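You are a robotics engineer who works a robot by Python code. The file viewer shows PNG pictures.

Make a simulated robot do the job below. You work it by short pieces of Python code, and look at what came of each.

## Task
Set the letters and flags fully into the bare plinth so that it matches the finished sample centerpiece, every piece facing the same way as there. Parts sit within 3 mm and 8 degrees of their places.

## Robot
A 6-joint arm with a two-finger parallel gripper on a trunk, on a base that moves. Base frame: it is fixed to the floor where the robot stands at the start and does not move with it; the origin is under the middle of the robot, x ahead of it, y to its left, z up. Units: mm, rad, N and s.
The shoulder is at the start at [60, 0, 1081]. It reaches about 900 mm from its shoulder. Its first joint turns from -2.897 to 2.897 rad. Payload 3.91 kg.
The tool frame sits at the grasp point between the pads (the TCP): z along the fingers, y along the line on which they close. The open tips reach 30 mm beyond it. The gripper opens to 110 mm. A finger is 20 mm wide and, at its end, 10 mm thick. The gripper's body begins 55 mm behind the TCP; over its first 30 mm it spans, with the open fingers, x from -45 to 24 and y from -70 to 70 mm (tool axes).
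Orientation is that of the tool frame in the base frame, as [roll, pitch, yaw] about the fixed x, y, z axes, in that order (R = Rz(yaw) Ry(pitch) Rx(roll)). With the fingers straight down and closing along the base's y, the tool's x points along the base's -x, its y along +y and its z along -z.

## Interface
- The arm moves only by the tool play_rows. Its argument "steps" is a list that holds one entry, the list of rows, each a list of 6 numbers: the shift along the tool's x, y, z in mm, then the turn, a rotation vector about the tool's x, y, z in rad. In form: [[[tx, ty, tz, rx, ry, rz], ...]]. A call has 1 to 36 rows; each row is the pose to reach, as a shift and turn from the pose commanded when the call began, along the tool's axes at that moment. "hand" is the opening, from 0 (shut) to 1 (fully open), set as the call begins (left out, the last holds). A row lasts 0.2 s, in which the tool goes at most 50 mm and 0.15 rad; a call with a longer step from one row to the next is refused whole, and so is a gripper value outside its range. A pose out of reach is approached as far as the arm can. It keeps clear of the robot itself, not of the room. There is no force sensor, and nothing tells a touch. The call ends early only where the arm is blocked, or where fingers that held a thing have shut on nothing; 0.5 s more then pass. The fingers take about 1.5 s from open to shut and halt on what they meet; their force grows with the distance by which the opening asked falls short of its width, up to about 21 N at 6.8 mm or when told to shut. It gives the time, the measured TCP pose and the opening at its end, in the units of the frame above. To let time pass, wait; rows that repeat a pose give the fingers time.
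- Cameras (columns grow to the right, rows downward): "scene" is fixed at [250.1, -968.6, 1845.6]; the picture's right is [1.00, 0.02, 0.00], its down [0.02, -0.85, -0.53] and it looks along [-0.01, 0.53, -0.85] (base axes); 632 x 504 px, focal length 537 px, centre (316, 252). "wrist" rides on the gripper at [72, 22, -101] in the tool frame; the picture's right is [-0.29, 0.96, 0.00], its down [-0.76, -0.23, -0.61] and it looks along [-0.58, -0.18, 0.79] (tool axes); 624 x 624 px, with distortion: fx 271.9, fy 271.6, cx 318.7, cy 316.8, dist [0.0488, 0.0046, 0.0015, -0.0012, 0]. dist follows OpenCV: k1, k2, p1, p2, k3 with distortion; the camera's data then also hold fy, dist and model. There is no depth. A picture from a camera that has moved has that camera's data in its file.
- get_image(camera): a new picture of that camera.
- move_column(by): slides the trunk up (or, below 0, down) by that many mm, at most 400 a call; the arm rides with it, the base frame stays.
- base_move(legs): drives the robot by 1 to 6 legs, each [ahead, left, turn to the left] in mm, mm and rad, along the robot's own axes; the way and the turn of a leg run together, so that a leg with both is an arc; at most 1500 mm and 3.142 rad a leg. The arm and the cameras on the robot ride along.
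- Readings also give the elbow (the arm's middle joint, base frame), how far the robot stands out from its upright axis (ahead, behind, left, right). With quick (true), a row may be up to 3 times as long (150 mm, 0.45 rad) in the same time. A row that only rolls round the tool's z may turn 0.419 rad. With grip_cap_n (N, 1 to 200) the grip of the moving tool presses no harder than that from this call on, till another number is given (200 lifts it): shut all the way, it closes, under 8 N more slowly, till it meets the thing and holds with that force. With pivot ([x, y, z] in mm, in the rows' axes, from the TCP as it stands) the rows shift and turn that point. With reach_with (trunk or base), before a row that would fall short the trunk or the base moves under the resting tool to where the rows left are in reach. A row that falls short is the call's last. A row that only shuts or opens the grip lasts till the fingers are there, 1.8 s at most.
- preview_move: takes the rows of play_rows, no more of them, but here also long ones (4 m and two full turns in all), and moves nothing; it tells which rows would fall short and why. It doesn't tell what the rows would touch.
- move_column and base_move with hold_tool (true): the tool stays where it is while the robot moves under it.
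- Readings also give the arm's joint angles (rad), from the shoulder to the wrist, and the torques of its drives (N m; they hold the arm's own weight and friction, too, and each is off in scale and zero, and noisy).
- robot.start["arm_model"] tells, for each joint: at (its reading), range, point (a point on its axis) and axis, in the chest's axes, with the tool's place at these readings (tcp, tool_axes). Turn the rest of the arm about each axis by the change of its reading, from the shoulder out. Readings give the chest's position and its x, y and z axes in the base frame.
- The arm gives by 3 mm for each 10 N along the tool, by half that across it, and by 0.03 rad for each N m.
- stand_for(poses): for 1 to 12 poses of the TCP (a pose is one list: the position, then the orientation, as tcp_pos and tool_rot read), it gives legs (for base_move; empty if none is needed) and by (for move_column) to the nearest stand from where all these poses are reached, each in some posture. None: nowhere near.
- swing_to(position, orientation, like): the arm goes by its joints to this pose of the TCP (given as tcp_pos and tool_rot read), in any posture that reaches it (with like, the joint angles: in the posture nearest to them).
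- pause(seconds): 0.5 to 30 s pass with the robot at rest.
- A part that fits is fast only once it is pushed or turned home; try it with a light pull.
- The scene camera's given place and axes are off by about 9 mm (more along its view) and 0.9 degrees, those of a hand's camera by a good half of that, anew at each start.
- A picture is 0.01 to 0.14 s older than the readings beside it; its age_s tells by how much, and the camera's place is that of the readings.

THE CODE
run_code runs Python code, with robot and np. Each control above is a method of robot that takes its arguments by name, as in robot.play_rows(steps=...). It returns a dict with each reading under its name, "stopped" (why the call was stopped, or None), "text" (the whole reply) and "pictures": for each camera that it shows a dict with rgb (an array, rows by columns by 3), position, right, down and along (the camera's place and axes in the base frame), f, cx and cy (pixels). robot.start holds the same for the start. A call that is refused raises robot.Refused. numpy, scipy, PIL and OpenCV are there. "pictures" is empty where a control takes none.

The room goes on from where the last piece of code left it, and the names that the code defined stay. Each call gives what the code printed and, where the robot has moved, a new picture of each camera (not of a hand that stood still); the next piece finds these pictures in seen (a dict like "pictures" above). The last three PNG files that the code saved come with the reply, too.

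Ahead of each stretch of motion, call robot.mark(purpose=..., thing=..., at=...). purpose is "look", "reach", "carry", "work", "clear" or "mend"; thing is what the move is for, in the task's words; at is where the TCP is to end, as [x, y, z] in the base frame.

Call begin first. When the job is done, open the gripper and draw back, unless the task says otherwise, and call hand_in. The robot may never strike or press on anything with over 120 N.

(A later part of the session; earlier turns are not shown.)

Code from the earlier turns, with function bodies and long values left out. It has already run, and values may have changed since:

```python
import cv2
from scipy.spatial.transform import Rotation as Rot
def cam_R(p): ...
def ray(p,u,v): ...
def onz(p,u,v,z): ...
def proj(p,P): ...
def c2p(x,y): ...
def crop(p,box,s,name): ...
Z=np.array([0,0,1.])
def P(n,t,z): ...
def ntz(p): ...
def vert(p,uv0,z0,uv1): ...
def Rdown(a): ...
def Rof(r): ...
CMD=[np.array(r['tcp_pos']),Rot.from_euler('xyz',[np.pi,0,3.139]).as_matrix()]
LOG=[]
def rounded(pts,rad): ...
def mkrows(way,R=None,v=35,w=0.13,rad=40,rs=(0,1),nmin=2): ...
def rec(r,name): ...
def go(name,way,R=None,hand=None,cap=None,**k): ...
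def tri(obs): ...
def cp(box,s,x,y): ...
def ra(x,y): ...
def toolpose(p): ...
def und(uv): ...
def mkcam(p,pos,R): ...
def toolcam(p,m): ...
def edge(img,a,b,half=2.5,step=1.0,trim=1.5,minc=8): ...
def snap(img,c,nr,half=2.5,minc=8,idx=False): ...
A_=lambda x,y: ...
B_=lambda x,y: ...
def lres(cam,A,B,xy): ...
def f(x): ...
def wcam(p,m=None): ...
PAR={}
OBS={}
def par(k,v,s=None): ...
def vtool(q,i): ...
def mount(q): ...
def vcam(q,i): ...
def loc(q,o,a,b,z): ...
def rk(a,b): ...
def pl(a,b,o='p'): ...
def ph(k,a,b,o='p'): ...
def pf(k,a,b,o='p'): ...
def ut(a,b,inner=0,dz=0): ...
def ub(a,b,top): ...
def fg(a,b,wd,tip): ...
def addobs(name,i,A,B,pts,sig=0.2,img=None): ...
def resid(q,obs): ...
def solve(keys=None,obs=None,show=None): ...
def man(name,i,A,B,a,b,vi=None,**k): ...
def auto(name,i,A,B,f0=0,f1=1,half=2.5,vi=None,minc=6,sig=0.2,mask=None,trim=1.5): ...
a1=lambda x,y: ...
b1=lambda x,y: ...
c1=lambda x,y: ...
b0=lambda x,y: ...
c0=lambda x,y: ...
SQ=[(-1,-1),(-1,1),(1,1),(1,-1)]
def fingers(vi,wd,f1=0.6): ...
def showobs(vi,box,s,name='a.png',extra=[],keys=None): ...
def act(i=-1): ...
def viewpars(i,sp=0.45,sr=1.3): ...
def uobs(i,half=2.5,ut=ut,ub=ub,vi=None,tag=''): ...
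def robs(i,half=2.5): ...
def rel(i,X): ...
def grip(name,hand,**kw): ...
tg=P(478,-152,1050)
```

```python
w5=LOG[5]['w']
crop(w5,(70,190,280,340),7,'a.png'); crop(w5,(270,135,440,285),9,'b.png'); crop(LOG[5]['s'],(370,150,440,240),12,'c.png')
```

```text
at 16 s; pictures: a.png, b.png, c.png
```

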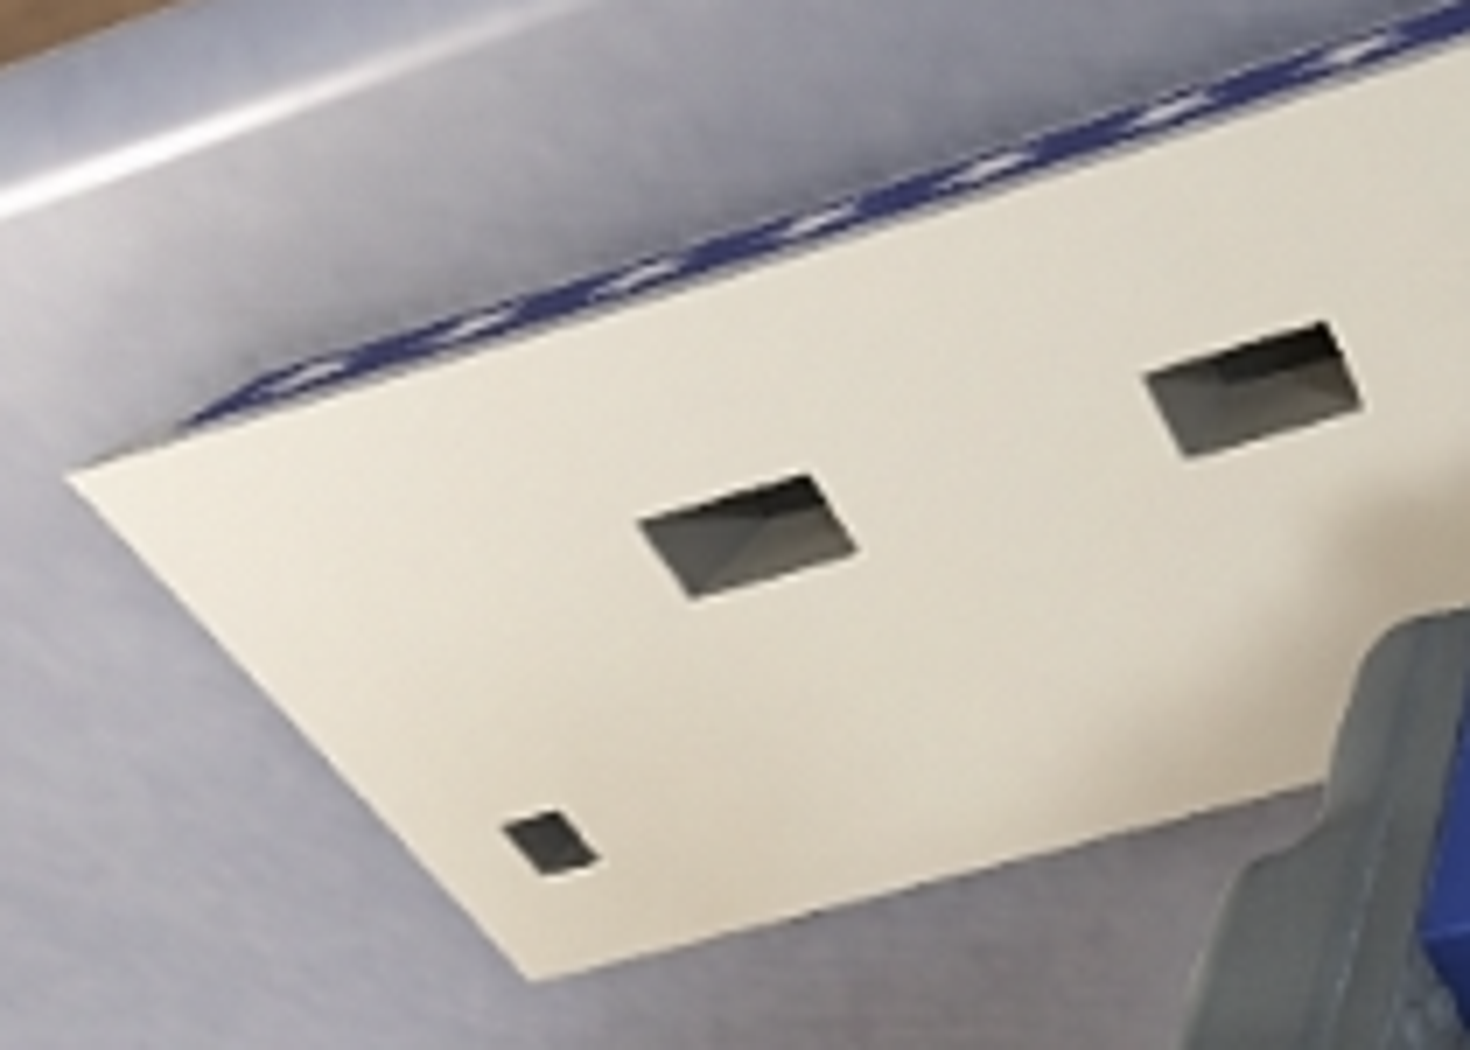

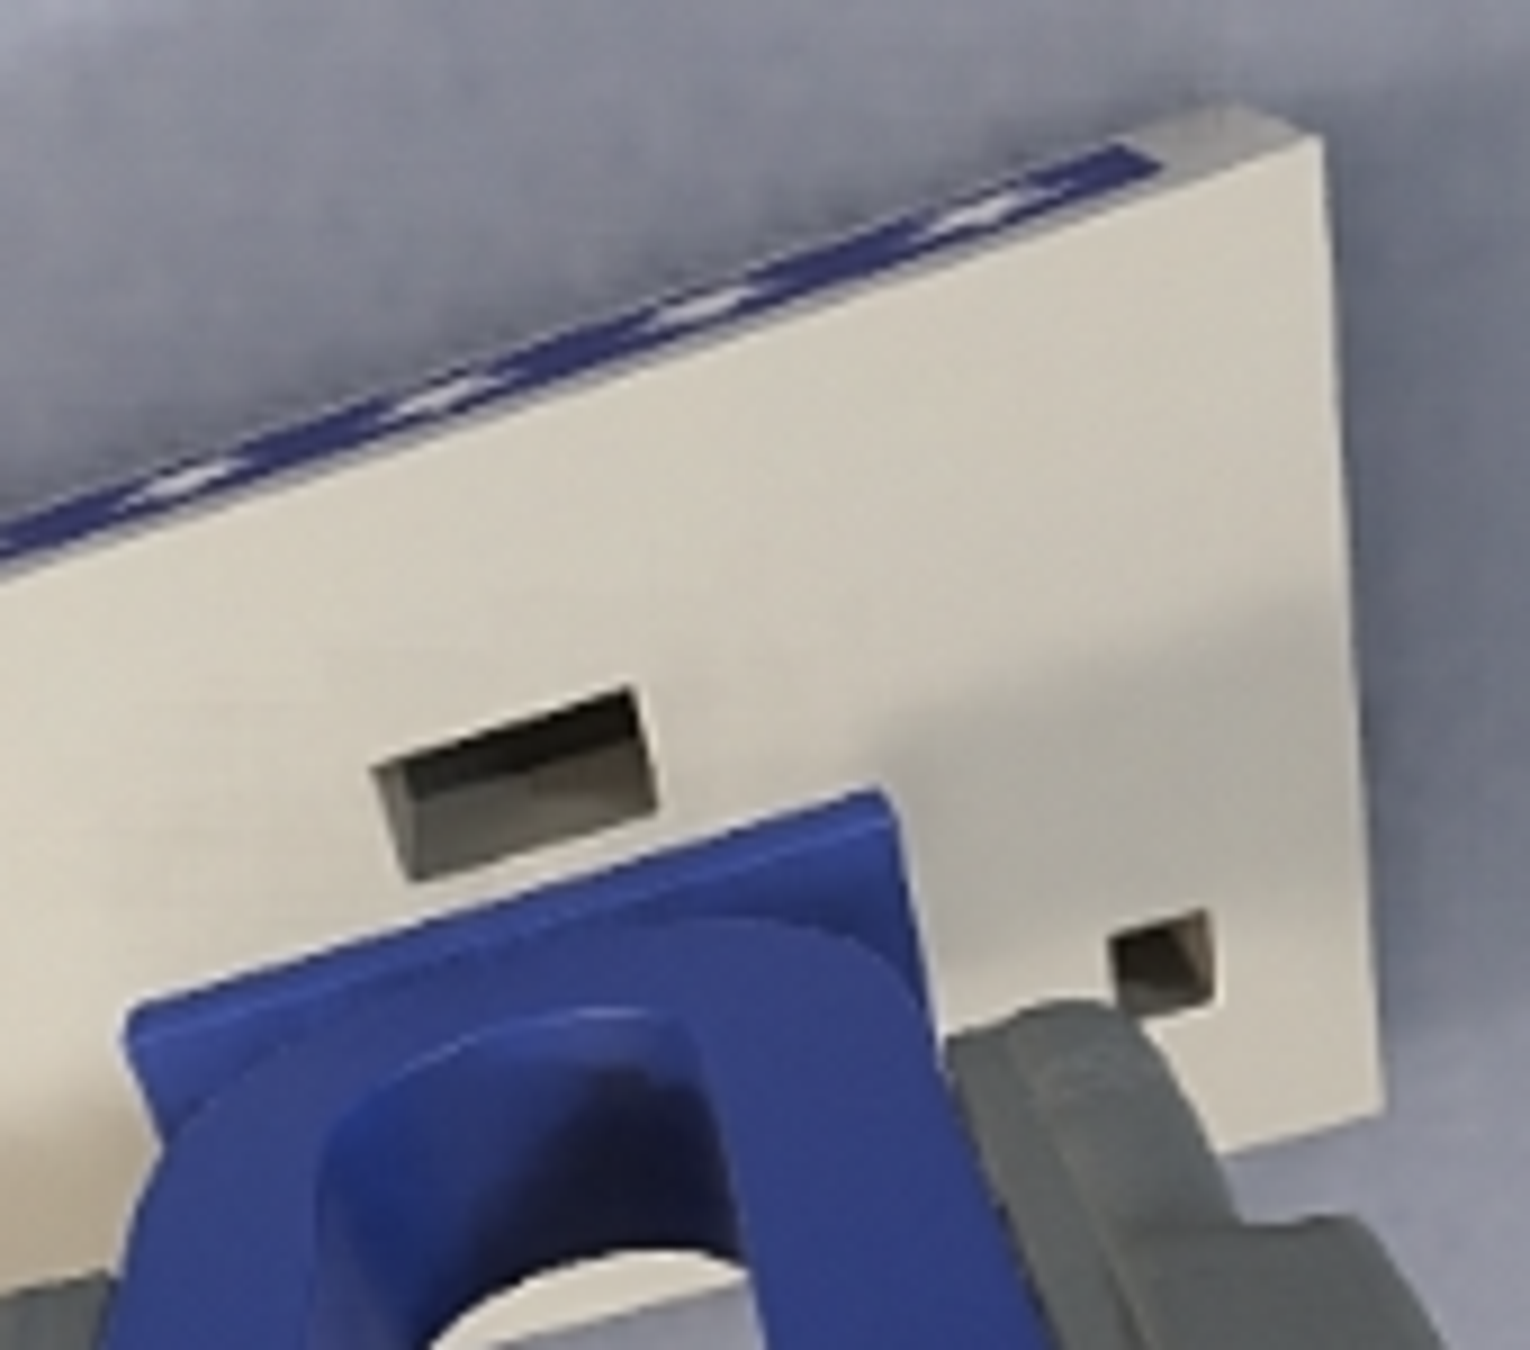

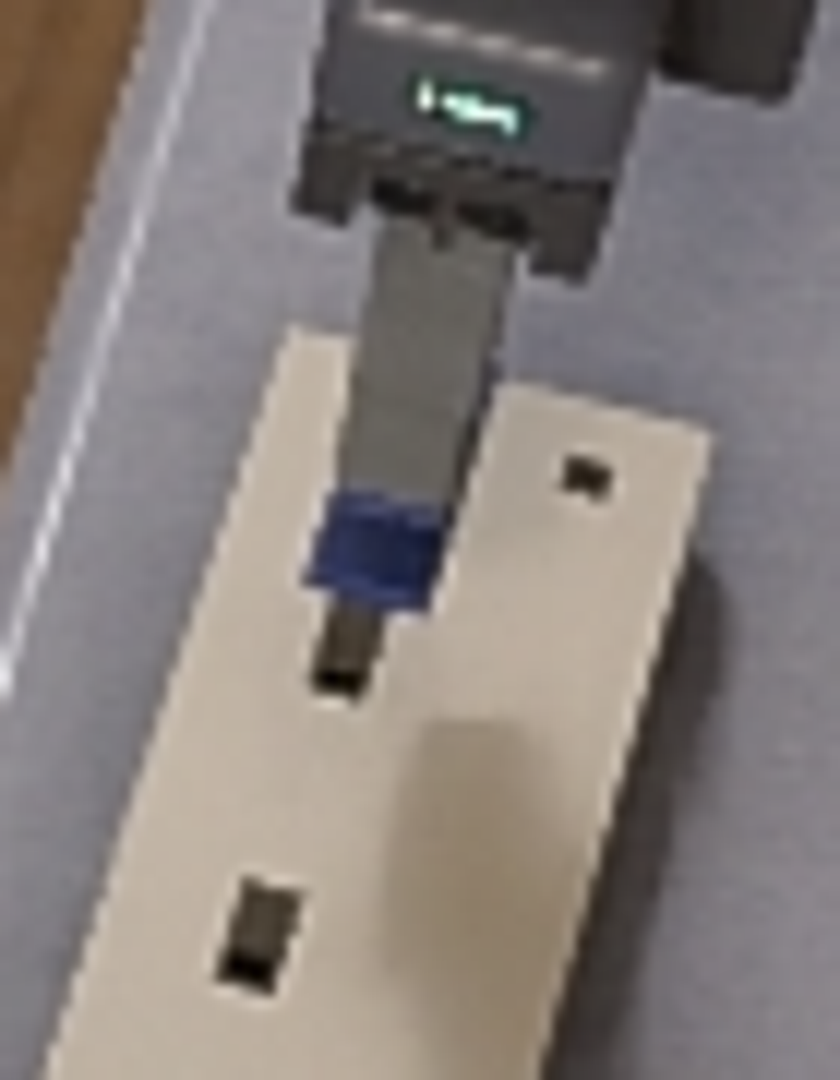

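```python
for i in (3,4,5): viewpars(i)
a5=lambda x,y:cp((70,190),7,x,y); b5=lambda x,y:cp((270,135),9,x,y); a4=lambda x,y:cp((240,150),6,x,y)
man('pf',5,pl(-1,-1),pl(-1,1),a5(70,477),a5(180,438),half=1.2); man('pf2',5,pl(-1,-1),pl(-1,1),b5(1180,183),b5(1320,138),half=1.5)
man('pl',5,pl(-1,-1),pl(1,-1),a5(66,482),a5(525,982)); man('pb',5,pl(1,-1),pl(1,1),a5(535,984),a5(1310,780)); man('pb2',5,pl(1,-1),pl(1,1),b5(1225,1155),b5(1382,1110)); man('pr',5,pl(-1,1),pl(1,1),b5(1322,142),b5(1384,1105))
for nm,k,fn_,cs in (('h-1',-1,ph,[a5(637,521),a5(811,472),a5(860,550),a5(692,601)]),('h0',0,ph,[a5(1141,375),a5(1326,318),a5(1365,408),a5(1187,461)]),('h1',1,ph,[b5(370,768),b5(635,683),b5(660,808),b5(411,886)]),('g-1',-1,pf,[a5(500,825),a5(559,809),a5(601,860),a5(543,877)]),('g1',1,pf,[b5(1105,935),b5(1209,906),b5(1217,1000),b5(1117,1026)])):
    for j in range(4): man(f'{nm}_{j}',5,fn_(k,*SQ[j]),fn_(k,*SQ[(j+1)%4]),cs[j],cs[(j+1)%4],half=1.2)
par('rhn',0,1); par('rht',0,1); par('rhl',23,2); par('rp',75,5); par('rf',157,5)
def rh(k,a,b): return lambda q:loc(q,'r',q['rhn']+a*(q['hw']+q['rhl']-q['hl'])/2,q['rht']+k*q['rp']+b*q['rhl']/2,q['rz'])
man('rh0',4,rh(0,-1,-1),rh(0,-1,1),a4(424,455),a4(618,394),half=1.2); man('rh1',4,rh(0,-1,1),rh(0,1,1),a4(618,394),a4(634,470),half=1.2); man('rh3',4,rh(0,-1,-1),rh(0,1,-1),a4(424,455),a4(445,522),half=1.2)
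robs(4,2); auto('rl',4,rk(-1,-1),rk(1,-1),0,.45); auto('rb2',4,rk(1,-1),rk(1,1),.82,.98); auto('rb',4,rk(1,-1),rk(1,1),.0,.1); auto('rr',4,rk(-1,1),rk(1,1),.75,1)
def hl_(q,o,a,b,z):  # held item, in tool frame; a along n, b along t, z up, for camera on the -n side
    v=Rot.from_rotvec(np.array([q[o+'a'],q[o+'b'],q[o+'c']])/1e3).as_matrix()@np.array([-a,b,-z]); return v+[q[o+'x'],q[o+'y'],q[o+'z']]
for k,v,s in (('x',1,3),('y',0,0.3),('z',66.5,1),('a',0,4),('b',0,6),('c',0,5)): par('HU'+k,v,s)
def hut(a,b,inner=0,dz=0): return lambda q:hl_(q,'HU',a*q['UT']/2,b*(q['UW']/2-inner*q['Uarm']),q['UH']-dz)
def hub(a,b,top): return lambda q:hl_(q,'HU',a*q['UbT']/2,b*q['UbW']/2,top*q['UbH'])
uobs(None,3.5,hut,hub,5,'H'); uobs(2,3.5); 
for k in [('u1',2),('Hu1',None),('Hu4',None)]: OBS.pop(k,None)
par('pz',942,20); par('pL',270,50)
solve(show=['m','r','U','H','p','h','f','v5'])
showobs(5,(250,200,420,370),7,keys=[k for k in OBS if k[0][0]=='H' or k[1]==5])
print(rel(5,ph(1,0,0)(PAR)),rel(4,rh(0,0,0)(PAR)),rel(2,rh(0,0,0)(PAR)),hl_(PAR,'HU',0,0,-15))
```

```text
cost 84.1 n 216 big [(('u7', 2), [-4.9, 2.0]), (('u11', 2), [8.9, -1.6]), (('Hu11', None), [2.5, 1.1])]
mx=-2.55±0.29, my=-7.73±0.18, mz=3.54±0.72, ma=-1.85±0.80, mb=8.74±1.74, mc=-0.87±1.35, rn=625.65±0.48, rt=-508.06±0.33, ra=-0.24±0.08, rz=937.32±0.86, rL=379.13±1.20, rW=89.53±0.30, Un=625.44±0.48, Ut=-508.16±0.25, Ua=-0.14±0.13, UH=78.35±0.51, UW=48.42±0.22, UT=17.26±0.11, Uarm=12.40±0.07, UbW=52.00±1000.00, UbT=20.44±0.53, pn=483.56±0.50, pt=-214.77±0.39, pa=-1.97±0.09, pz=936.94±0.88, pL=269.44±0.45, pW=79.64±0.15, hn=-11.97±0.07, hp=65.83±0.13, hl=22.93±0.11, hw=10.91±0.09, fn=19.93±0.09, ft=116.87±0.19, fs=8.73±0.10, fx=9.80±0.27, fz=29.97±0.61, fy=0.41±0.17, fx2=9.75±0.10, UbH=5.00±2.00, v5x=-0.00±0.41, v5y=0.06±0.45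, v5z=0.20±0.39, v5a=-0.18±0.99, v5b=0.16±1.24, v5c=-0.18±1.10, rhn=-0.06±0.17, rht=-0.14±0.23, rhl=25.01±0.20, rp=75.00±5.00, rf=157.00±5.00, HUx=0.80±0.38, HUy=0.07±0.16, HUz=66.51±0.73, HUa=-0.70±2.19, HUb=-0.70±2.12, HUc=3.38±2.61
[  2.587   0.433 114.248] [ -0.429   0.393 108.454] [ 0.233  0.529 67.476] [ 0.785  0.078 81.507]
at 16 s; pictures: a.png
```

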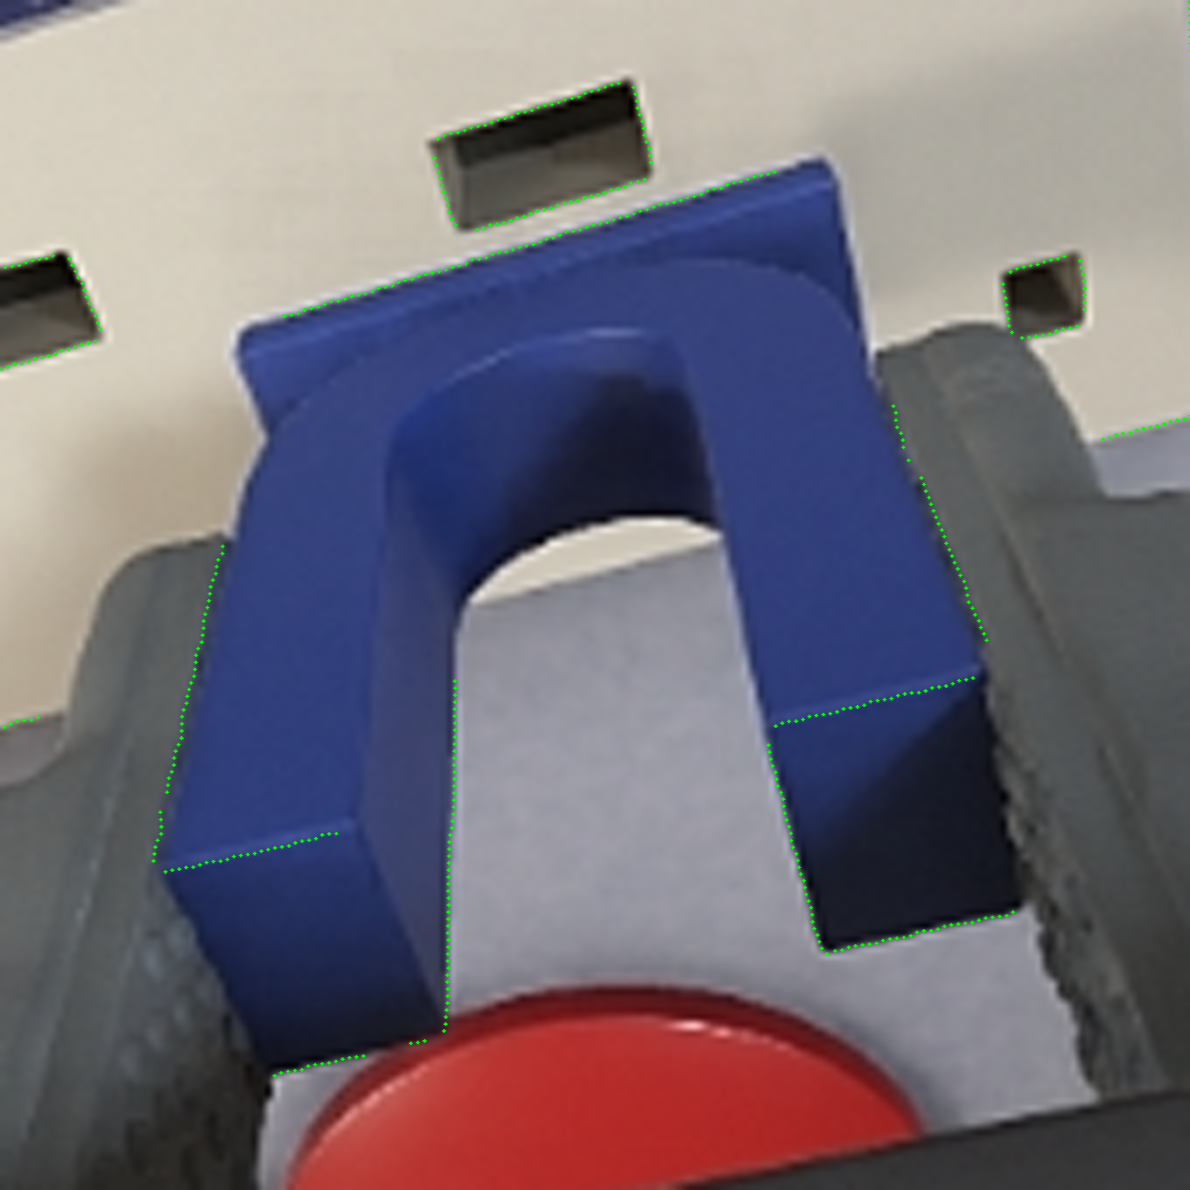

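```python
for k in [('u11',2),('u7',2),('Hu8',None),('Hu11',None)]: OBS.pop(k,None)
solve(show=['m','U','H','p','rn','rz'])
c5=vcam(PAR,5); o,d=ray(c5,*b5(520,768)); far=ph(1,1,0)(PAR); nn=loc(PAR,'p',1,0,0)-loc(PAR,'p',0,0,0); X=o+d*((far-o)@nn)/(d@nn); print('depth',PAR['pz']-X[2])
def need(i,hole,az,H,h,peg=18):
    # move that stands the held item upright, its foot h above the hole
    t,R=vtool(PAR,i); Rh=Rot.from_rotvec(np.array([PAR[H+k] for k in 'abc'])/1e3).as_matrix(); Rd=Rdown(az)@Rh.T
    td=hole+h*Z-Rd@hl_(PAR,H,0,0,0); dr=Rd@R.T
    print('peg tip - hole',ntz(t+R@hl_(PAR,H,0,0,-peg)-hole),'foot - hole',ntz(t+R@hl_(PAR,H,0,0,0)-hole),'move',ntz(td-t),'turn mrad',ntz(Rot.from_matrix(dr).as_rotvec())*1e3,'act-cmd',ntz(t-LOG[i]['cp']),ntz(Rot.from_matrix(R@LOG[i]['cR'].T).as_rotvec())*1e3)
    return CMD[0]+td-t,dr@CMD[1]
for i in range(6):
    t,R=vtool(PAR,i); print(i,ntz(t-LOG[i]['cp']),ntz(Rot.from_matrix(R@LOG[i]['cR'].T).as_rotvec())*1e3)
tg,Rg=need(5,ph(1,0,0)(PAR),180+PAR['pa'],'HU',25)
robot.mark(purpose="carry",thing="letter U",at=tg.tolist())
r=go('lowU',[tg],Rg,v=12); act()
```

```text
cost 39.5 n 208 big []
mx=-2.52±0.29, my=-7.69±0.18, mz=2.85±0.73, ma=-1.83±0.81, mb=9.63±1.77, mc=-0.81±1.35, rn=625.22±0.49, rz=938.34±0.87, Un=625.17±0.48, Ut=-508.16±0.25, Ua=-0.07±0.13, UH=78.12±0.51, UW=48.17±0.22, UT=17.39±0.11, Uarm=12.20±0.07, UbW=52.00±1000.00, UbT=20.79±0.52, pn=483.39±0.50, pt=-214.75±0.39, pa=-1.97±0.09, pz=937.53±0.88, pL=269.50±0.45, pW=79.64±0.15, UbH=5.00±2.00, HUx=0.26±0.38, HUy=-0.11±0.18, HUz=67.18±0.74, HUa=-0.64±2.31, HUb=6.35±2.40, HUc=2.96±2.54
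depth 23.152354455036175
0 [-0.698 -0.016 -0.765] [ 1.192  4.084 -0.297]
1 [-1.016  1.86   1.083] [-1.502  4.586  2.139]
2 [-0.707  0.987  2.895] [-0.714 -1.628 -1.685]
3 [-0.409  0.89   2.083] [-2.711 -0.014  3.569]
4 [-0.934  1.221  1.804] [-1.488  2.651  3.549]
5 [-1.459  2.605  1.193] [2.849 0.577 6.192]
peg tip - hole [ 2.423 -0.711 28.489] foot - hole [ 2.547 -0.777 46.488] move [ -3.011   1.024 -21.488] turn mrad [-3.683 -6.905 -2.661] act-cmd [-1.459  2.605  1.193] [2.849 0.577 6.192]
rows 2
6 lowU stopped None cmd [ 474.989 -150.976 1028.512] meas-cmd [-1.398  2.139  2.988] rot mrad [-2.271 -2.883  0.235] w 47.4 
 q [-0.347, 0.658, 0.0, 1.286, -0.009, 1.19, 0.651] tau [-0.39, -14.82, -0.03, -7.44, 0.03, -0.06, -0.06] trunk [-521.0, 69.0]
act [ 473.781 -148.526 1030.487] d [-1.208  2.45   1.975] [ 0.627 -4.412  1.925]
at 17 s; pictures: scene, wrist
```

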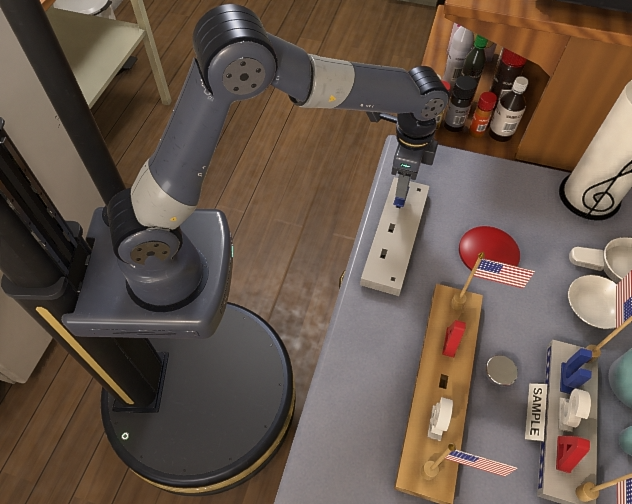

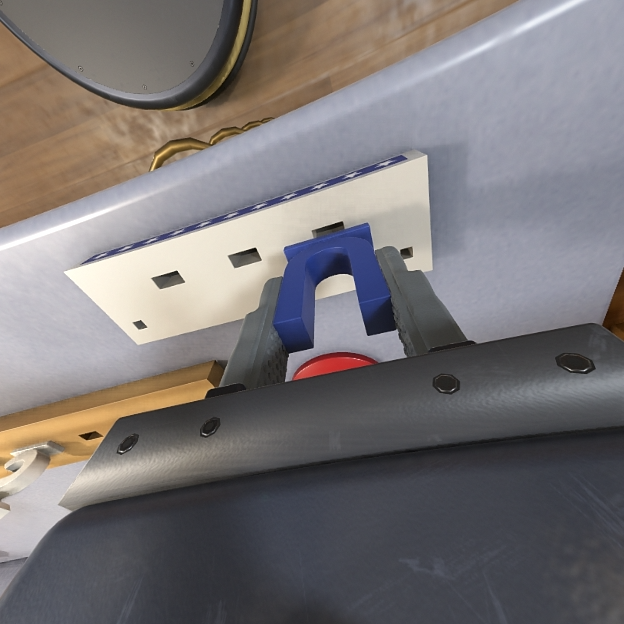

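```python
def polymask(polys,grow=4):
    m=np.zeros((624,624),np.uint8)
    for p_ in polys: cv2.fillPoly(m,[cv2.convexHull(np.array(p_,np.float32)).round().astype(np.int32)],1)
    return cv2.dilate(m,np.ones((2*grow+1,)*2,np.uint8))==0
BODY=[(58,505),(120,410),(600,322),(624,340),(624,624),(0,624)]
def boxuv(i,c,ex,ey,ez): return proj(vcam(PAR,i),[np.array(c)+a*np.array(ex)+b*np.array(ey)+d*np.array(ez) for a in(-1,1) for b in(-1,1) for d in(-1,1)])
def tbox(x0,x1,y0,y1,z0,z1): return proj(vcam(PAR,None),[(x,y,z) for x in(x0,x1) for y in(y0,y1) for z in(z0,z1)])
def handpolys(wd): return [BODY]+[tbox(-10,10,s*wd/2,s*(wd/2+10),-40,30) for s in(-1,1)]+[tbox(-10,10,s*wd/2,s*(wd/2+16),-45,3) for s in(-1,1)]
def pobs(i,mask,half=2.0,o='p',holes=(-1,0,1),fl=(-1,1),front=True):
    for k in [k for k in OBS if k[1]==i and k[0][0] in 'phg']: del OBS[k]
    kw=dict(mask=mask,half=half)
    if front:
        auto('pf',i,pl(-1,-1,o),pl(-1,1,o),0,.04,**kw); auto('pf2',i,pl(-1,-1,o),pl(-1,1,o),.96,1,**kw)
    auto('pl',i,pl(-1,-1,o),pl(1,-1,o),**kw); auto('pr',i,pl(-1,1,o),pl(1,1,o),**kw); auto('pb',i,pl(1,-1,o),pl(1,1,o),0,.5,**kw); auto('pb2',i,pl(1,-1,o),pl(1,1,o),.5,1,**kw)
    for j in range(4):
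        for k in holes: auto(f'h{k}_{j}',i,ph(k,*SQ[j],o),ph(k,*SQ[(j+1)%4],o),**kw)
        for k in fl: auto(f'g{k}_{j}',i,pf(k,*SQ[j],o),pf(k,*SQ[(j+1)%4],o),**kw)
def vsolve(i): solve([f'v{i}{k}' for k in 'xyzabc'],[k for k in OBS if k[1]==i])
viewpars(6); mk=polymask(handpolys(48)+[tbox(-11,11,-25,25,-12,67)],3)
pobs(6,mk); vsolve(6); pobs(6,mk,1.2)
robs(3,2); auto('rl',3,rk(-1,-1),rk(1,-1),0,.5); auto('rb2',3,rk(1,-1),rk(1,1),.87,.95)
solve(show=['m','U','H','p','rn','rt','rz','v6','v3'])
showobs(6,(50,130,450,370),4)
need(6,ph(1,0,0)(PAR),180+PAR['pa'],'HU',0)
for i in (2,3,4): print(i,rel(i,rh(0,0,0)(PAR)),rel(i,rk(0,0)(PAR)))
for nm,(a,b) in dict(front=(b5(160,995),b5(850,793)),right=(b5(900,830),b5(935,1000)),left=(b5(123,1050),b5(158,1135)),in5=((359,304),(366,334)),top=((275,323),(297,318)),far=((292,352),(311,347))).items():
    a=np.array(a);b=np.array(b);d=(b-a)/np.linalg.norm(b-a); print(nm,[round(float(np.median((edge(LOG[i]['w']['rgb'],a,b,half=3,minc=3)-a)@[-d[1],d[0]])),2) for i in range(2,7)])
```

```text
cost 4.9 n 42 big []
v6x=0.72±0.12, v6y=-0.56±0.11, v6z=-0.40±0.12, v6a=0.34±0.81, v6b=-0.38±1.14, v6c=-0.57±0.45
cost 43.8 n 258 big []
mx=-2.50±0.28, my=-7.78±0.16, mz=2.70±0.72, ma=-2.23±0.71, mb=10.04±1.59, mc=-1.38±1.14, rn=625.25±0.44, rt=-508.10±0.31, rz=938.03±0.83, Un=625.23±0.45, Ut=-508.19±0.24, Ua=-0.04±0.13, UH=78.26±0.50, UW=48.23±0.21, UT=17.41±0.11, Uarm=12.22±0.07, UbW=52.00±1000.00, UbT=20.85±0.52, pn=483.00±0.42, pt=-214.66±0.29, pa=-1.92±0.07, pz=937.61±0.81, pL=269.70±0.37, pW=79.71±0.13, UbH=5.00±2.00, v3x=-0.08±0.24, v3y=0.18±0.38, v3z=0.34±0.30, v3a=1.00±1.03, v3b=-0.56±1.20, v3c=-0.31±0.74, HUx=0.21±0.38, HUy=-0.13±0.18, HUz=67.31±0.73, HUa=-0.80±2.30, HUb=6.28±2.40, HUc=2.62±2.48, v6x=0.38±0.32, v6y=-0.30±0.33, v6z=-0.25±0.30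, v6a=0.03±0.94, v6b=-0.15±1.19, v6c=-0.29±0.89
peg tip - hole [ 1.464 -0.985  7.824] foot - hole [ 1.384 -0.924 25.823] move [ -1.086   0.694 -25.821] turn mrad [3.388 4.459 5.94 ] act-cmd [-0.861  2.103  2.231] [-0.753 -3.788  0.794]
2 [ 0.515  0.557 66.693] [ 0.462  0.673 66.693]
3 [ 0.587  0.546 66.389] [ 0.533  0.663 66.389]
4 [ -0.094   0.458 107.664] [ -0.148   0.575 107.663]
front [0.2, 0.3, 0.2, 0.3, 0.3]
right [-0.7, 0.3, 0.4, 0.4, 0.3]
left [-1.05, -0.15, -0.25, -0.1, -0.15]
in5 [-1.8, -0.1, -0.2, -0.05, -0.1]
top [0.85, 0.7, 0.7, 0.7, 0.8]
far [0.8, 0.7, 0.7, 0.6, 0.7]
at 17 s; pictures: a.png
```

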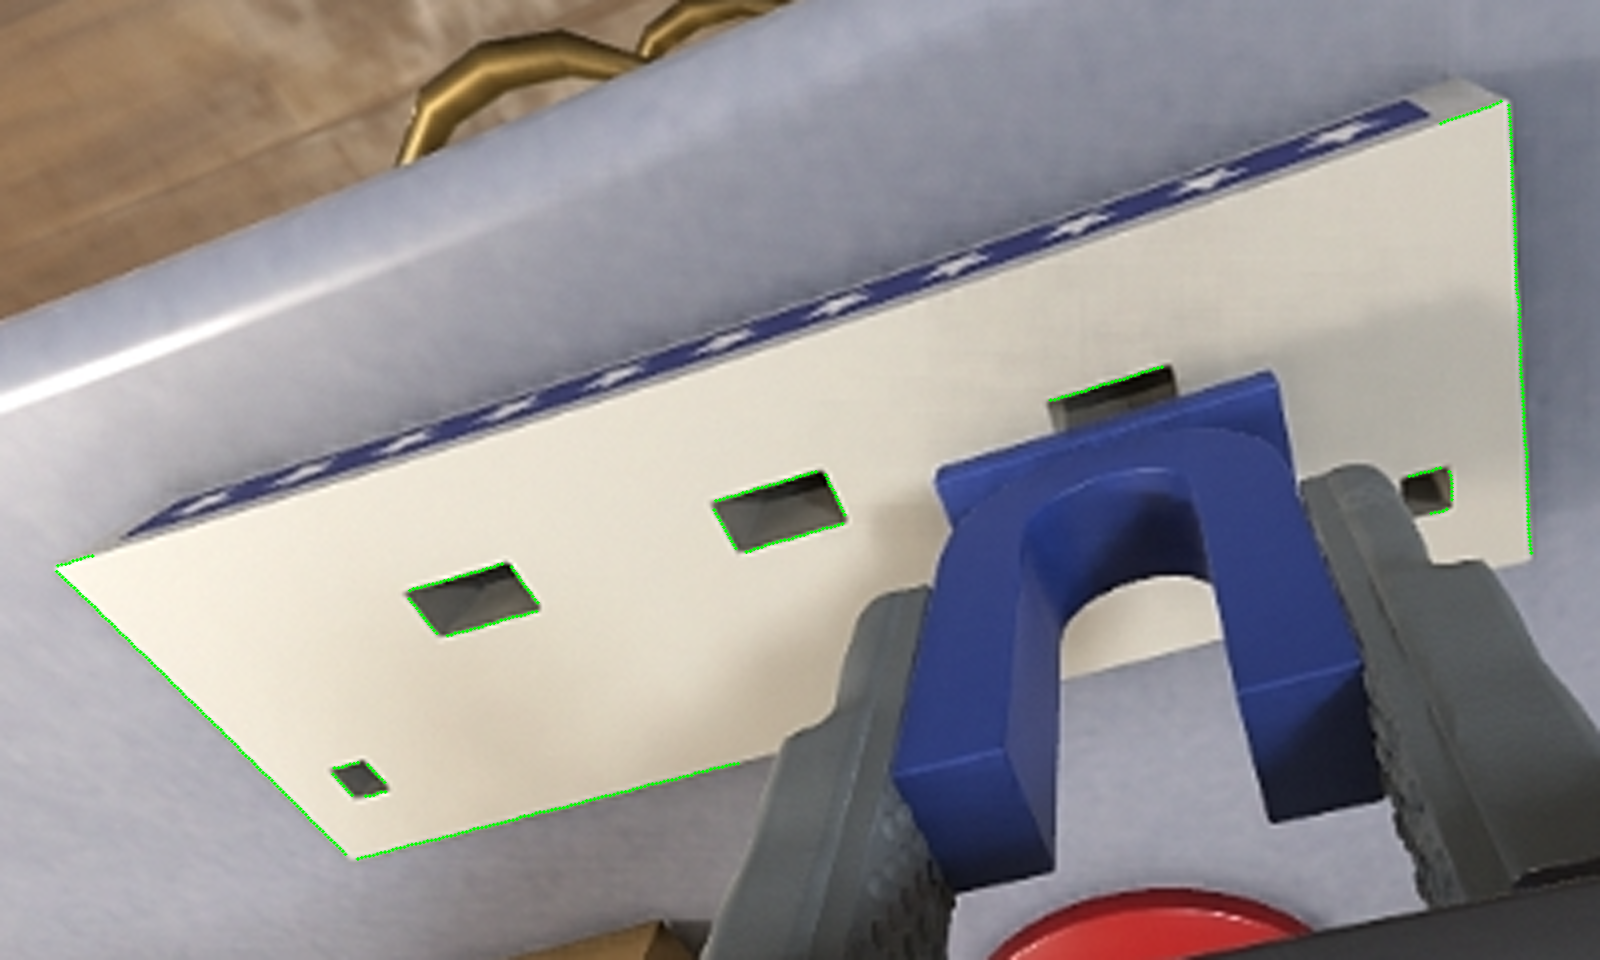

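```python
for k in [k for k in OBS if k[0][0]=='H']: del OBS[k]
for k,v in zip('xyzabc',(0.5,0.05,66.6,0,1.6,1)): par('HU'+k,v,0.1)
def steps(name,ds,R=None,hand=None,cap=None):
    p0,R0=CMD; R=R0 if R is None else R; rv=Rot.from_matrix(R0.T@R).as_rotvec(); kw={}
    if hand is not None: kw['hand']=hand
    if cap is not None: kw['grip_cap_n']=cap
    r=robot.play_rows(steps=[[list(map(float,np.r_[R0.T@P(*d),rv])) for d in ds]],**kw); CMD[0]=p0+P(*ds[-1]); CMD[1]=R; rec(r,name); return r
need(6,ph(1,0,0)(PAR),180+PAR['pa'],'HU',0)
robot.mark(purpose="carry",thing="letter U",at=(CMD[0]+P(-1.1,.85,-26)).tolist())
r=steps('inU',[(-1.1,.85,-2),(-1.1,.85,-5),(-1.1,.85,-8),(-1.1,.85,-11)])
def look(mk,**k):
    i=len(LOG)-1; viewpars(i); pobs(i,mk,2.5,**k); vsolve(i); pobs(i,mk,1.2,**k); vsolve(i); return i
i=look(mk); need(i,ph(1,0,0)(PAR),180+PAR['pa'],'HU',0); showobs(i,(230,190,420,370),6)
```

```text
peg tip - hole [ 1.255 -0.812  8.535] foot - hole [ 1.092 -0.733 26.534] move [ -0.486   0.443 -26.534] turn mrad [4.359 9.103 4.319] act-cmd [-0.861  2.103  2.231] [-0.753 -3.788  0.794]
7 inU stopped None cmd [ 473.889 -150.126 1017.512] meas-cmd [-1.893  2.203  2.888] rot mrad [-2.271 -2.883  0.235] w 47.4 
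 q [-0.351, 0.67, 0.0, 1.307, -0.009, 1.159, 0.654] tau [-0.04, -15.46, -0.02, -7.13, -0.01, -0.18, -0.08] trunk [-521.0, 69.0]
cost 1.7 n 38 big []
v7x=-0.09±0.11, v7y=0.16±0.10, v7z=0.19±0.12, v7a=-0.10±0.78, v7b=0.05±1.15, v7c=0.47±0.45
cost 1.6 n 38 big []
v7x=-0.09±0.11, v7y=0.17±0.10, v7z=0.19±0.12, v7a=-0.13±0.78, v7b=0.07±1.15, v7c=0.50±0.45
peg tip - hole [-0.86  -0.417 -3.147] foot - hole [-0.998 -0.323 14.852] move [  1.508  -0.023 -14.853] turn mrad [5.202 7.669 4.622] act-cmd [-1.755  1.719  1.55 ] [-1.591 -2.353  0.486]
at 18 s; pictures: scene, wrist, a.png
```

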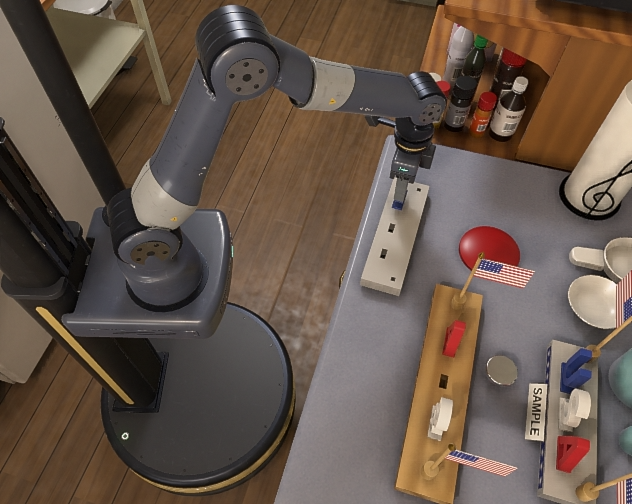

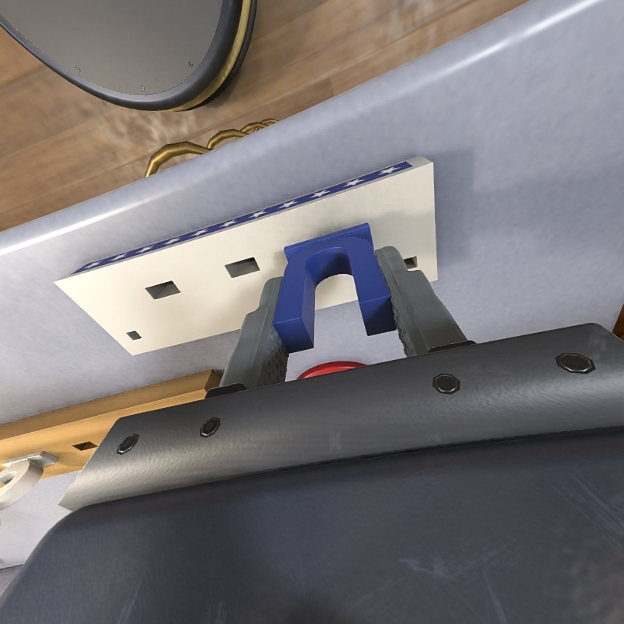

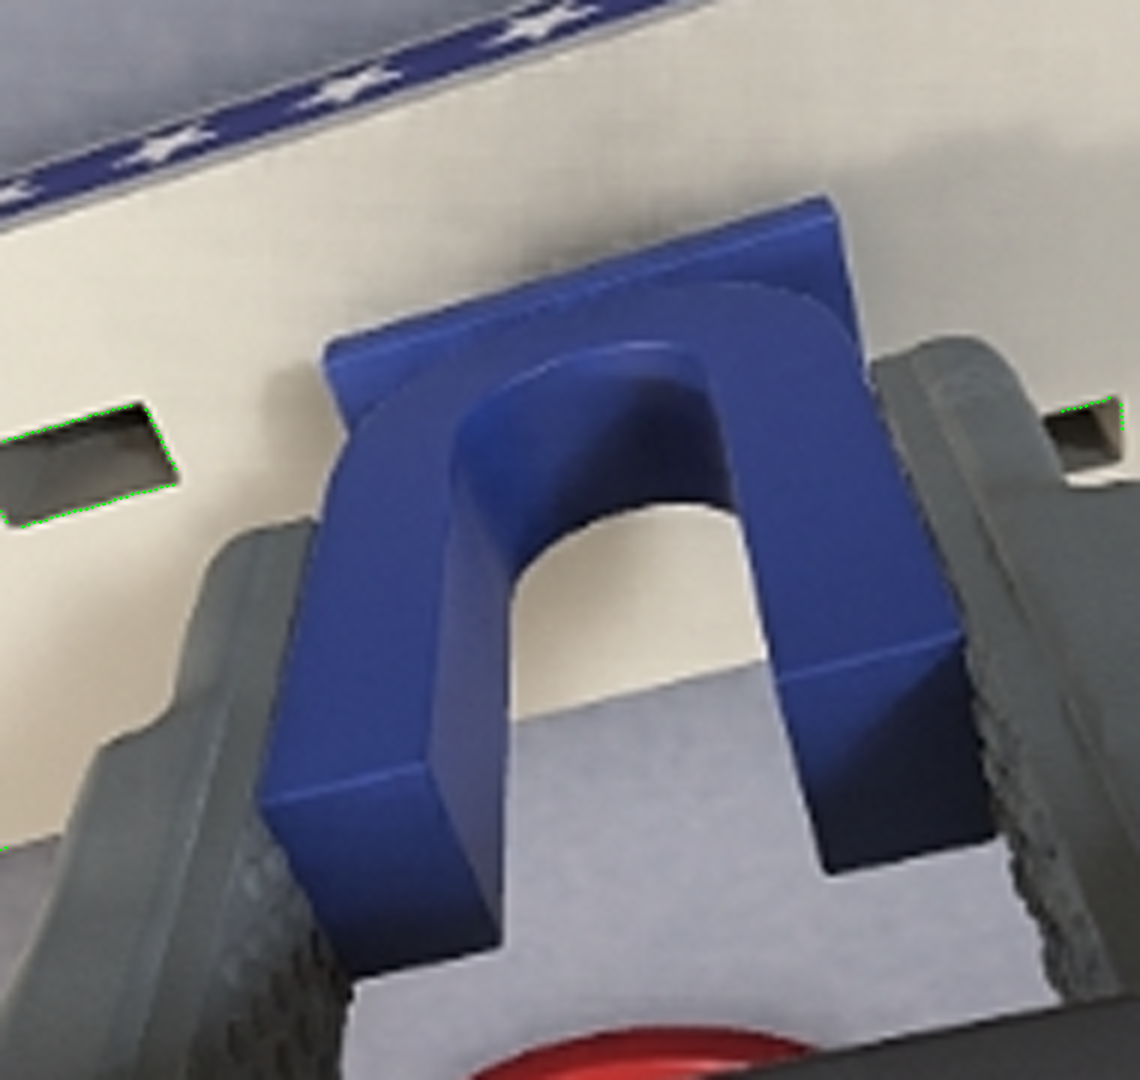

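```python
r=steps('inU2',[(.8,.35,-1),(.8,.35,-3.5),(.8,.35,-6),(.8,.35,-9)])
i=look(mk); need(i,ph(1,0,0)(PAR),180+PAR['pa'],'HU',0)
UE=dict(front=(b5(160,995),b5(850,793)),right=(b5(900,830),b5(935,1000)),left=(b5(123,1050),b5(158,1135)),in5=((359,304),(366,334)),top=((275,323),(297,318)),far=((292,352),(311,347)))
def slip(E,ii,half=3):
    for nm,(a,b) in E.items():
        a=np.array(a);b=np.array(b);d=(b-a)/np.linalg.norm(b-a); print(nm,[round(float(np.median((edge(LOG[i]['w']['rgb'],a,b,half=half,minc=3)-a)@[-d[1],d[0]])),2) for i in ii])
slip(UE,range(5,9))
```

```text
8 inU2 stopped None cmd [ 474.689 -149.776 1008.512] meas-cmd [-3.054  0.511  2.588] rot mrad [ 3.984 -1.117 -0.717] w 47.4 
 q [-0.347, 0.682, 0.0, 1.316, -0.005, 1.136, 0.651] tau [0.74, -15.51, 0.08, -6.2, -0.61, 0.06, -0.06] trunk [-521.0, 69.0]
cost 2.8 n 36 big []
v8x=0.45±0.11, v8y=0.07±0.09, v8z=0.02±0.12, v8a=-1.59±0.76, v8b=-0.26±1.14, v8c=0.11±0.44
cost 2.6 n 36 big []
v8x=0.45±0.11, v8y=0.06±0.09, v8z=0.02±0.12, v8a=-1.55±0.76, v8b=-0.26±1.14, v8c=0.14±0.44
peg tip - hole [  0.022  -0.209 -11.609] foot - hole [-0.115 -0.18   6.391] move [ 0.622  0.077 -6.392] turn mrad [1.56  7.614 3.777] act-cmd [-1.669  1.27   2.089] [ 2.049 -2.306  1.34 ]
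front [0.3, 0.3, 0.3, 0.3]
right [0.4, 0.3, 0.4, 0.4]
left [-0.1, -0.15, -0.15, -0.15]
in5 [-0.05, -0.1, -0.05, -0.1]
top [0.7, 0.8, 0.8, 0.8]
far [0.6, 0.7, 0.7, 0.7]
at 19 s; pictures: scene, wrist
```

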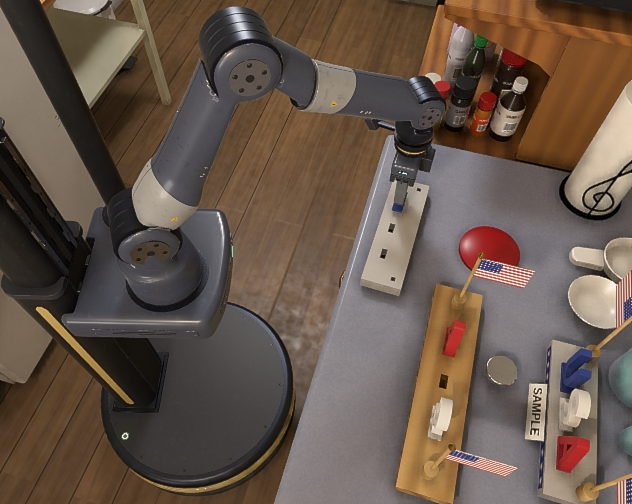

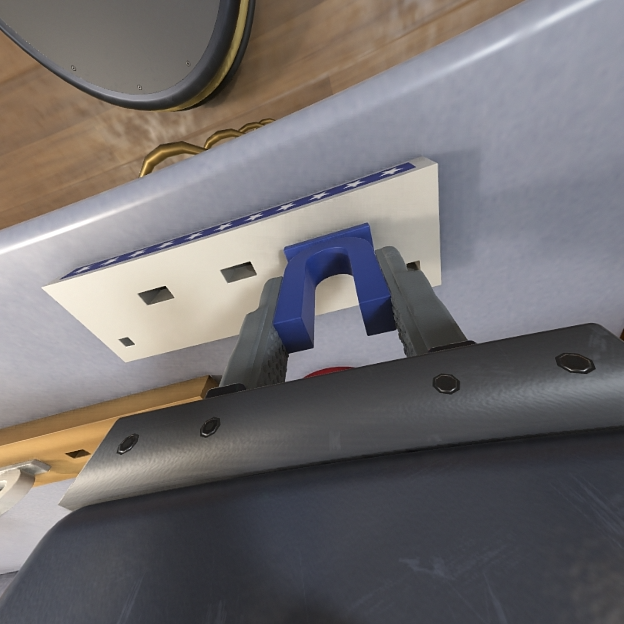

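```python
robot.mark(purpose="work",thing="letter U",at=(CMD[0]+P(0,0,-6.5)).tolist())
r=steps('pressU',[(0,-.2,-3),(0,-.3,-6),(0,-.3,-9),(0,-.3,-11.5)])
i=look(mk); need(i,ph(1,0,0)(PAR),180+PAR['pa'],'HU',0); slip(UE,range(7,10)); crop(LOG[-1]['w'],(230,190,420,370),6,'a.png')
```

```text
9 pressU stopped None cmd [ 474.689 -150.076  997.012] meas-cmd [-1.132  1.748  7.388] rot mrad [ 4.945 -2.155 -0.707] w 47.4 
 q [-0.347, 0.693, 0.0, 1.319, -0.005, 1.121, 0.651] tau [-0.22, -8.93, -0.03, -3.4, -0.1, -0.23, -0.08] trunk [-521.0, 69.0]
cost 1.5 n 34 big []
v9x=0.14±0.10, v9y=-0.06±0.09, v9z=-0.27±0.12, v9a=-0.42±0.75, v9b=-0.09±1.16, v9c=0.07±0.45
cost 1.5 n 34 big []
v9x=0.14±0.10, v9y=-0.08±0.09, v9z=-0.26±0.12, v9a=-0.30±0.75, v9b=-0.05±1.16, v9c=0.08±0.44
peg tip - hole [  0.21   -0.063 -17.751] foot - hole [ 0.049 -0.072  0.248] move [ 0.546  0.107 -0.249] turn mrad [-0.517  8.924  4.109] act-cmd [-1.593  1.54   7.446] [ 4.123 -3.622  1.016]
front [0.3, 0.3, 0.2]
right [0.4, 0.4, 0.5]
left [-0.15, -0.15, 0.1]
in5 [-0.05, -0.1, -0.1]
top [0.8, 0.8, 1.0]
far [0.7, 0.7, 0.9]
at 20 s; pictures: scene, wrist, a.png
```

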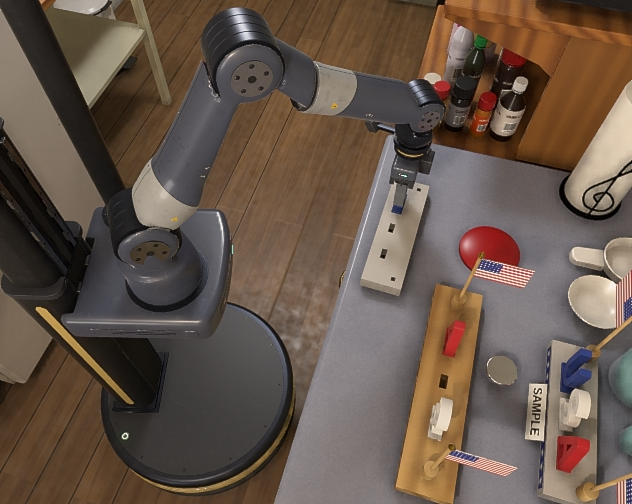

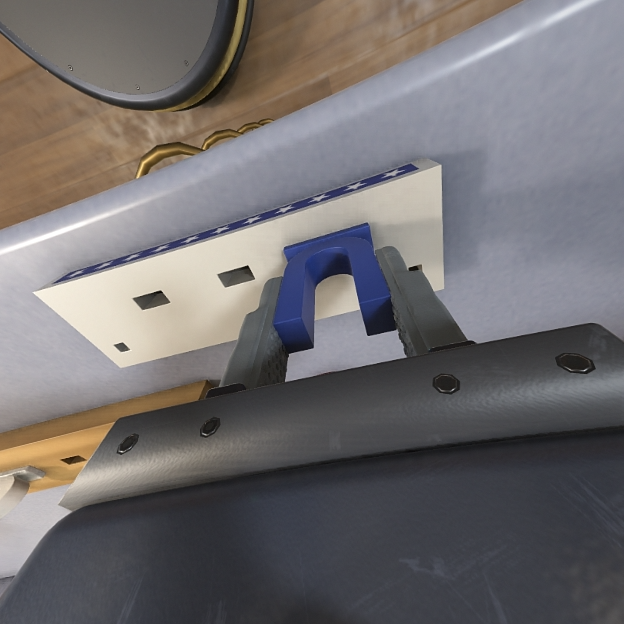

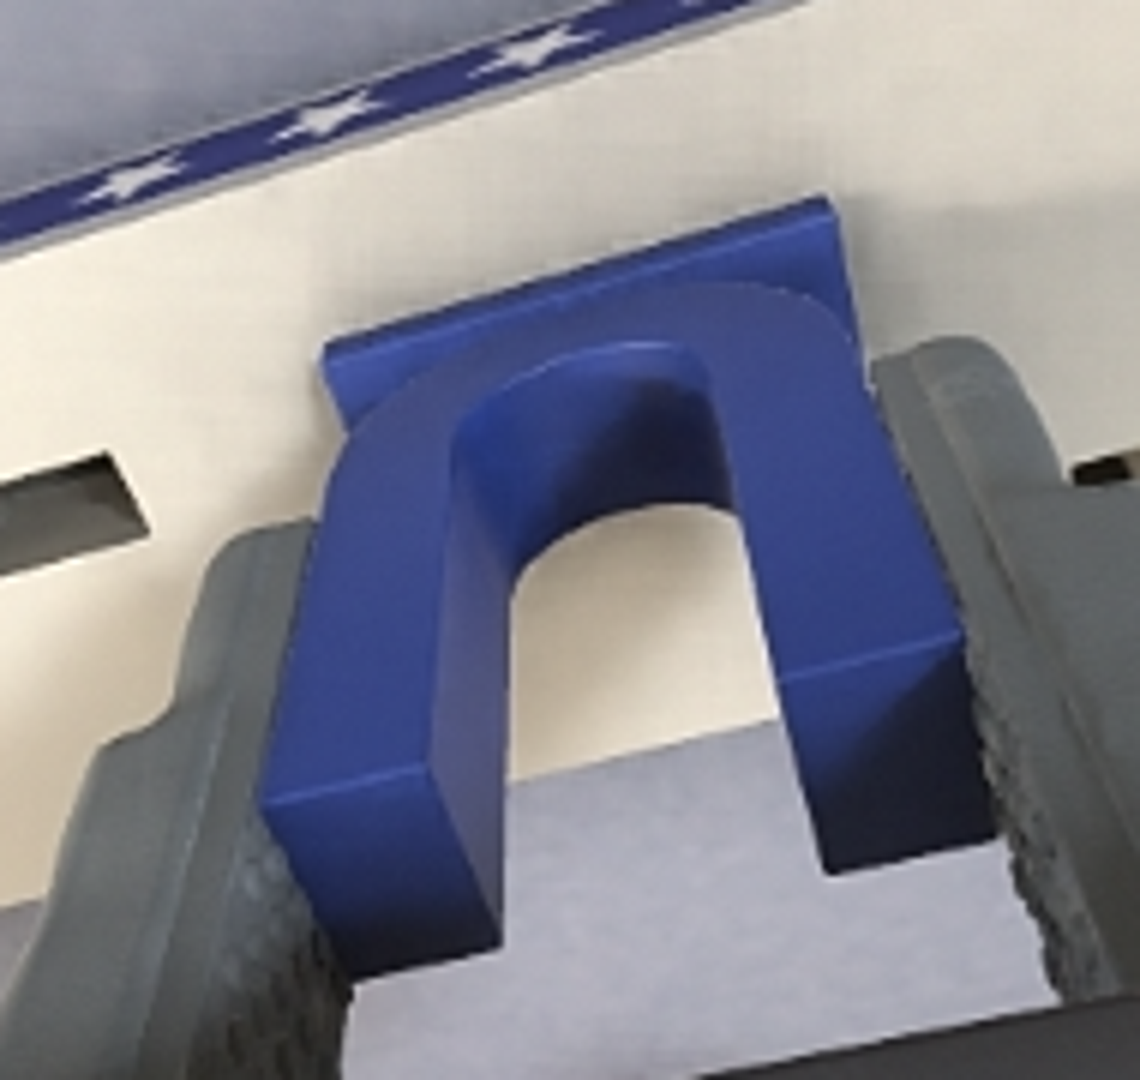

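```python
robot.mark(purpose="work",thing="letter U",at=(CMD[0]+P(0,0,8)).tolist())
r=steps('pullU',[(0,0,4.5),(0,0,8)])
i=look(mk); need(i,ph(1,0,0)(PAR),180+PAR['pa'],'HU',0); slip(UE,range(8,11))
```

```text
10 pullU stopped None cmd [ 474.689 -150.076 1005.012] meas-cmd [-0.65   1.879  0.688] rot mrad [ 1.8   -1.035 -0.733] w 47.5 
 q [-0.349, 0.689, 0.0, 1.319, -0.007, 1.126, 0.653] tau [-0.4, -15.77, -0.1, -7.35, -0.3, 0.08, -0.01] trunk [-521.0, 69.0]
cost 2.1 n 34 big []
v10x=-0.19±0.10, v10y=0.13±0.09, v10z=0.14±0.12, v10a=-0.80±0.75, v10b=-0.02±1.16, v10c=1.02±0.45
cost 2.2 n 34 big []
v10x=-0.19±0.10, v10y=0.13±0.09, v10z=0.14±0.12, v10a=-0.82±0.75, v10b=-0.03±1.16, v10c=0.99±0.45
peg tip - hole [  0.169   0.029 -16.851] foot - hole [0.034 0.072 1.149] move [ 0.465 -0.23  -1.15 ] turn mrad [2.382 7.497 4.065] act-cmd [-1.512  1.877  0.347] [ 1.228 -2.187  1.05 ]
front [0.3, 0.2, -0.0]
right [0.4, 0.5, 0.7]
left [-0.15, 0.1, 0.2]
in5 [-0.1, -0.1, -0.15]
top [0.8, 1.0, 1.1]
far [0.7, 0.9, 1.0]
at 21 s; pictures: scene, wrist
```

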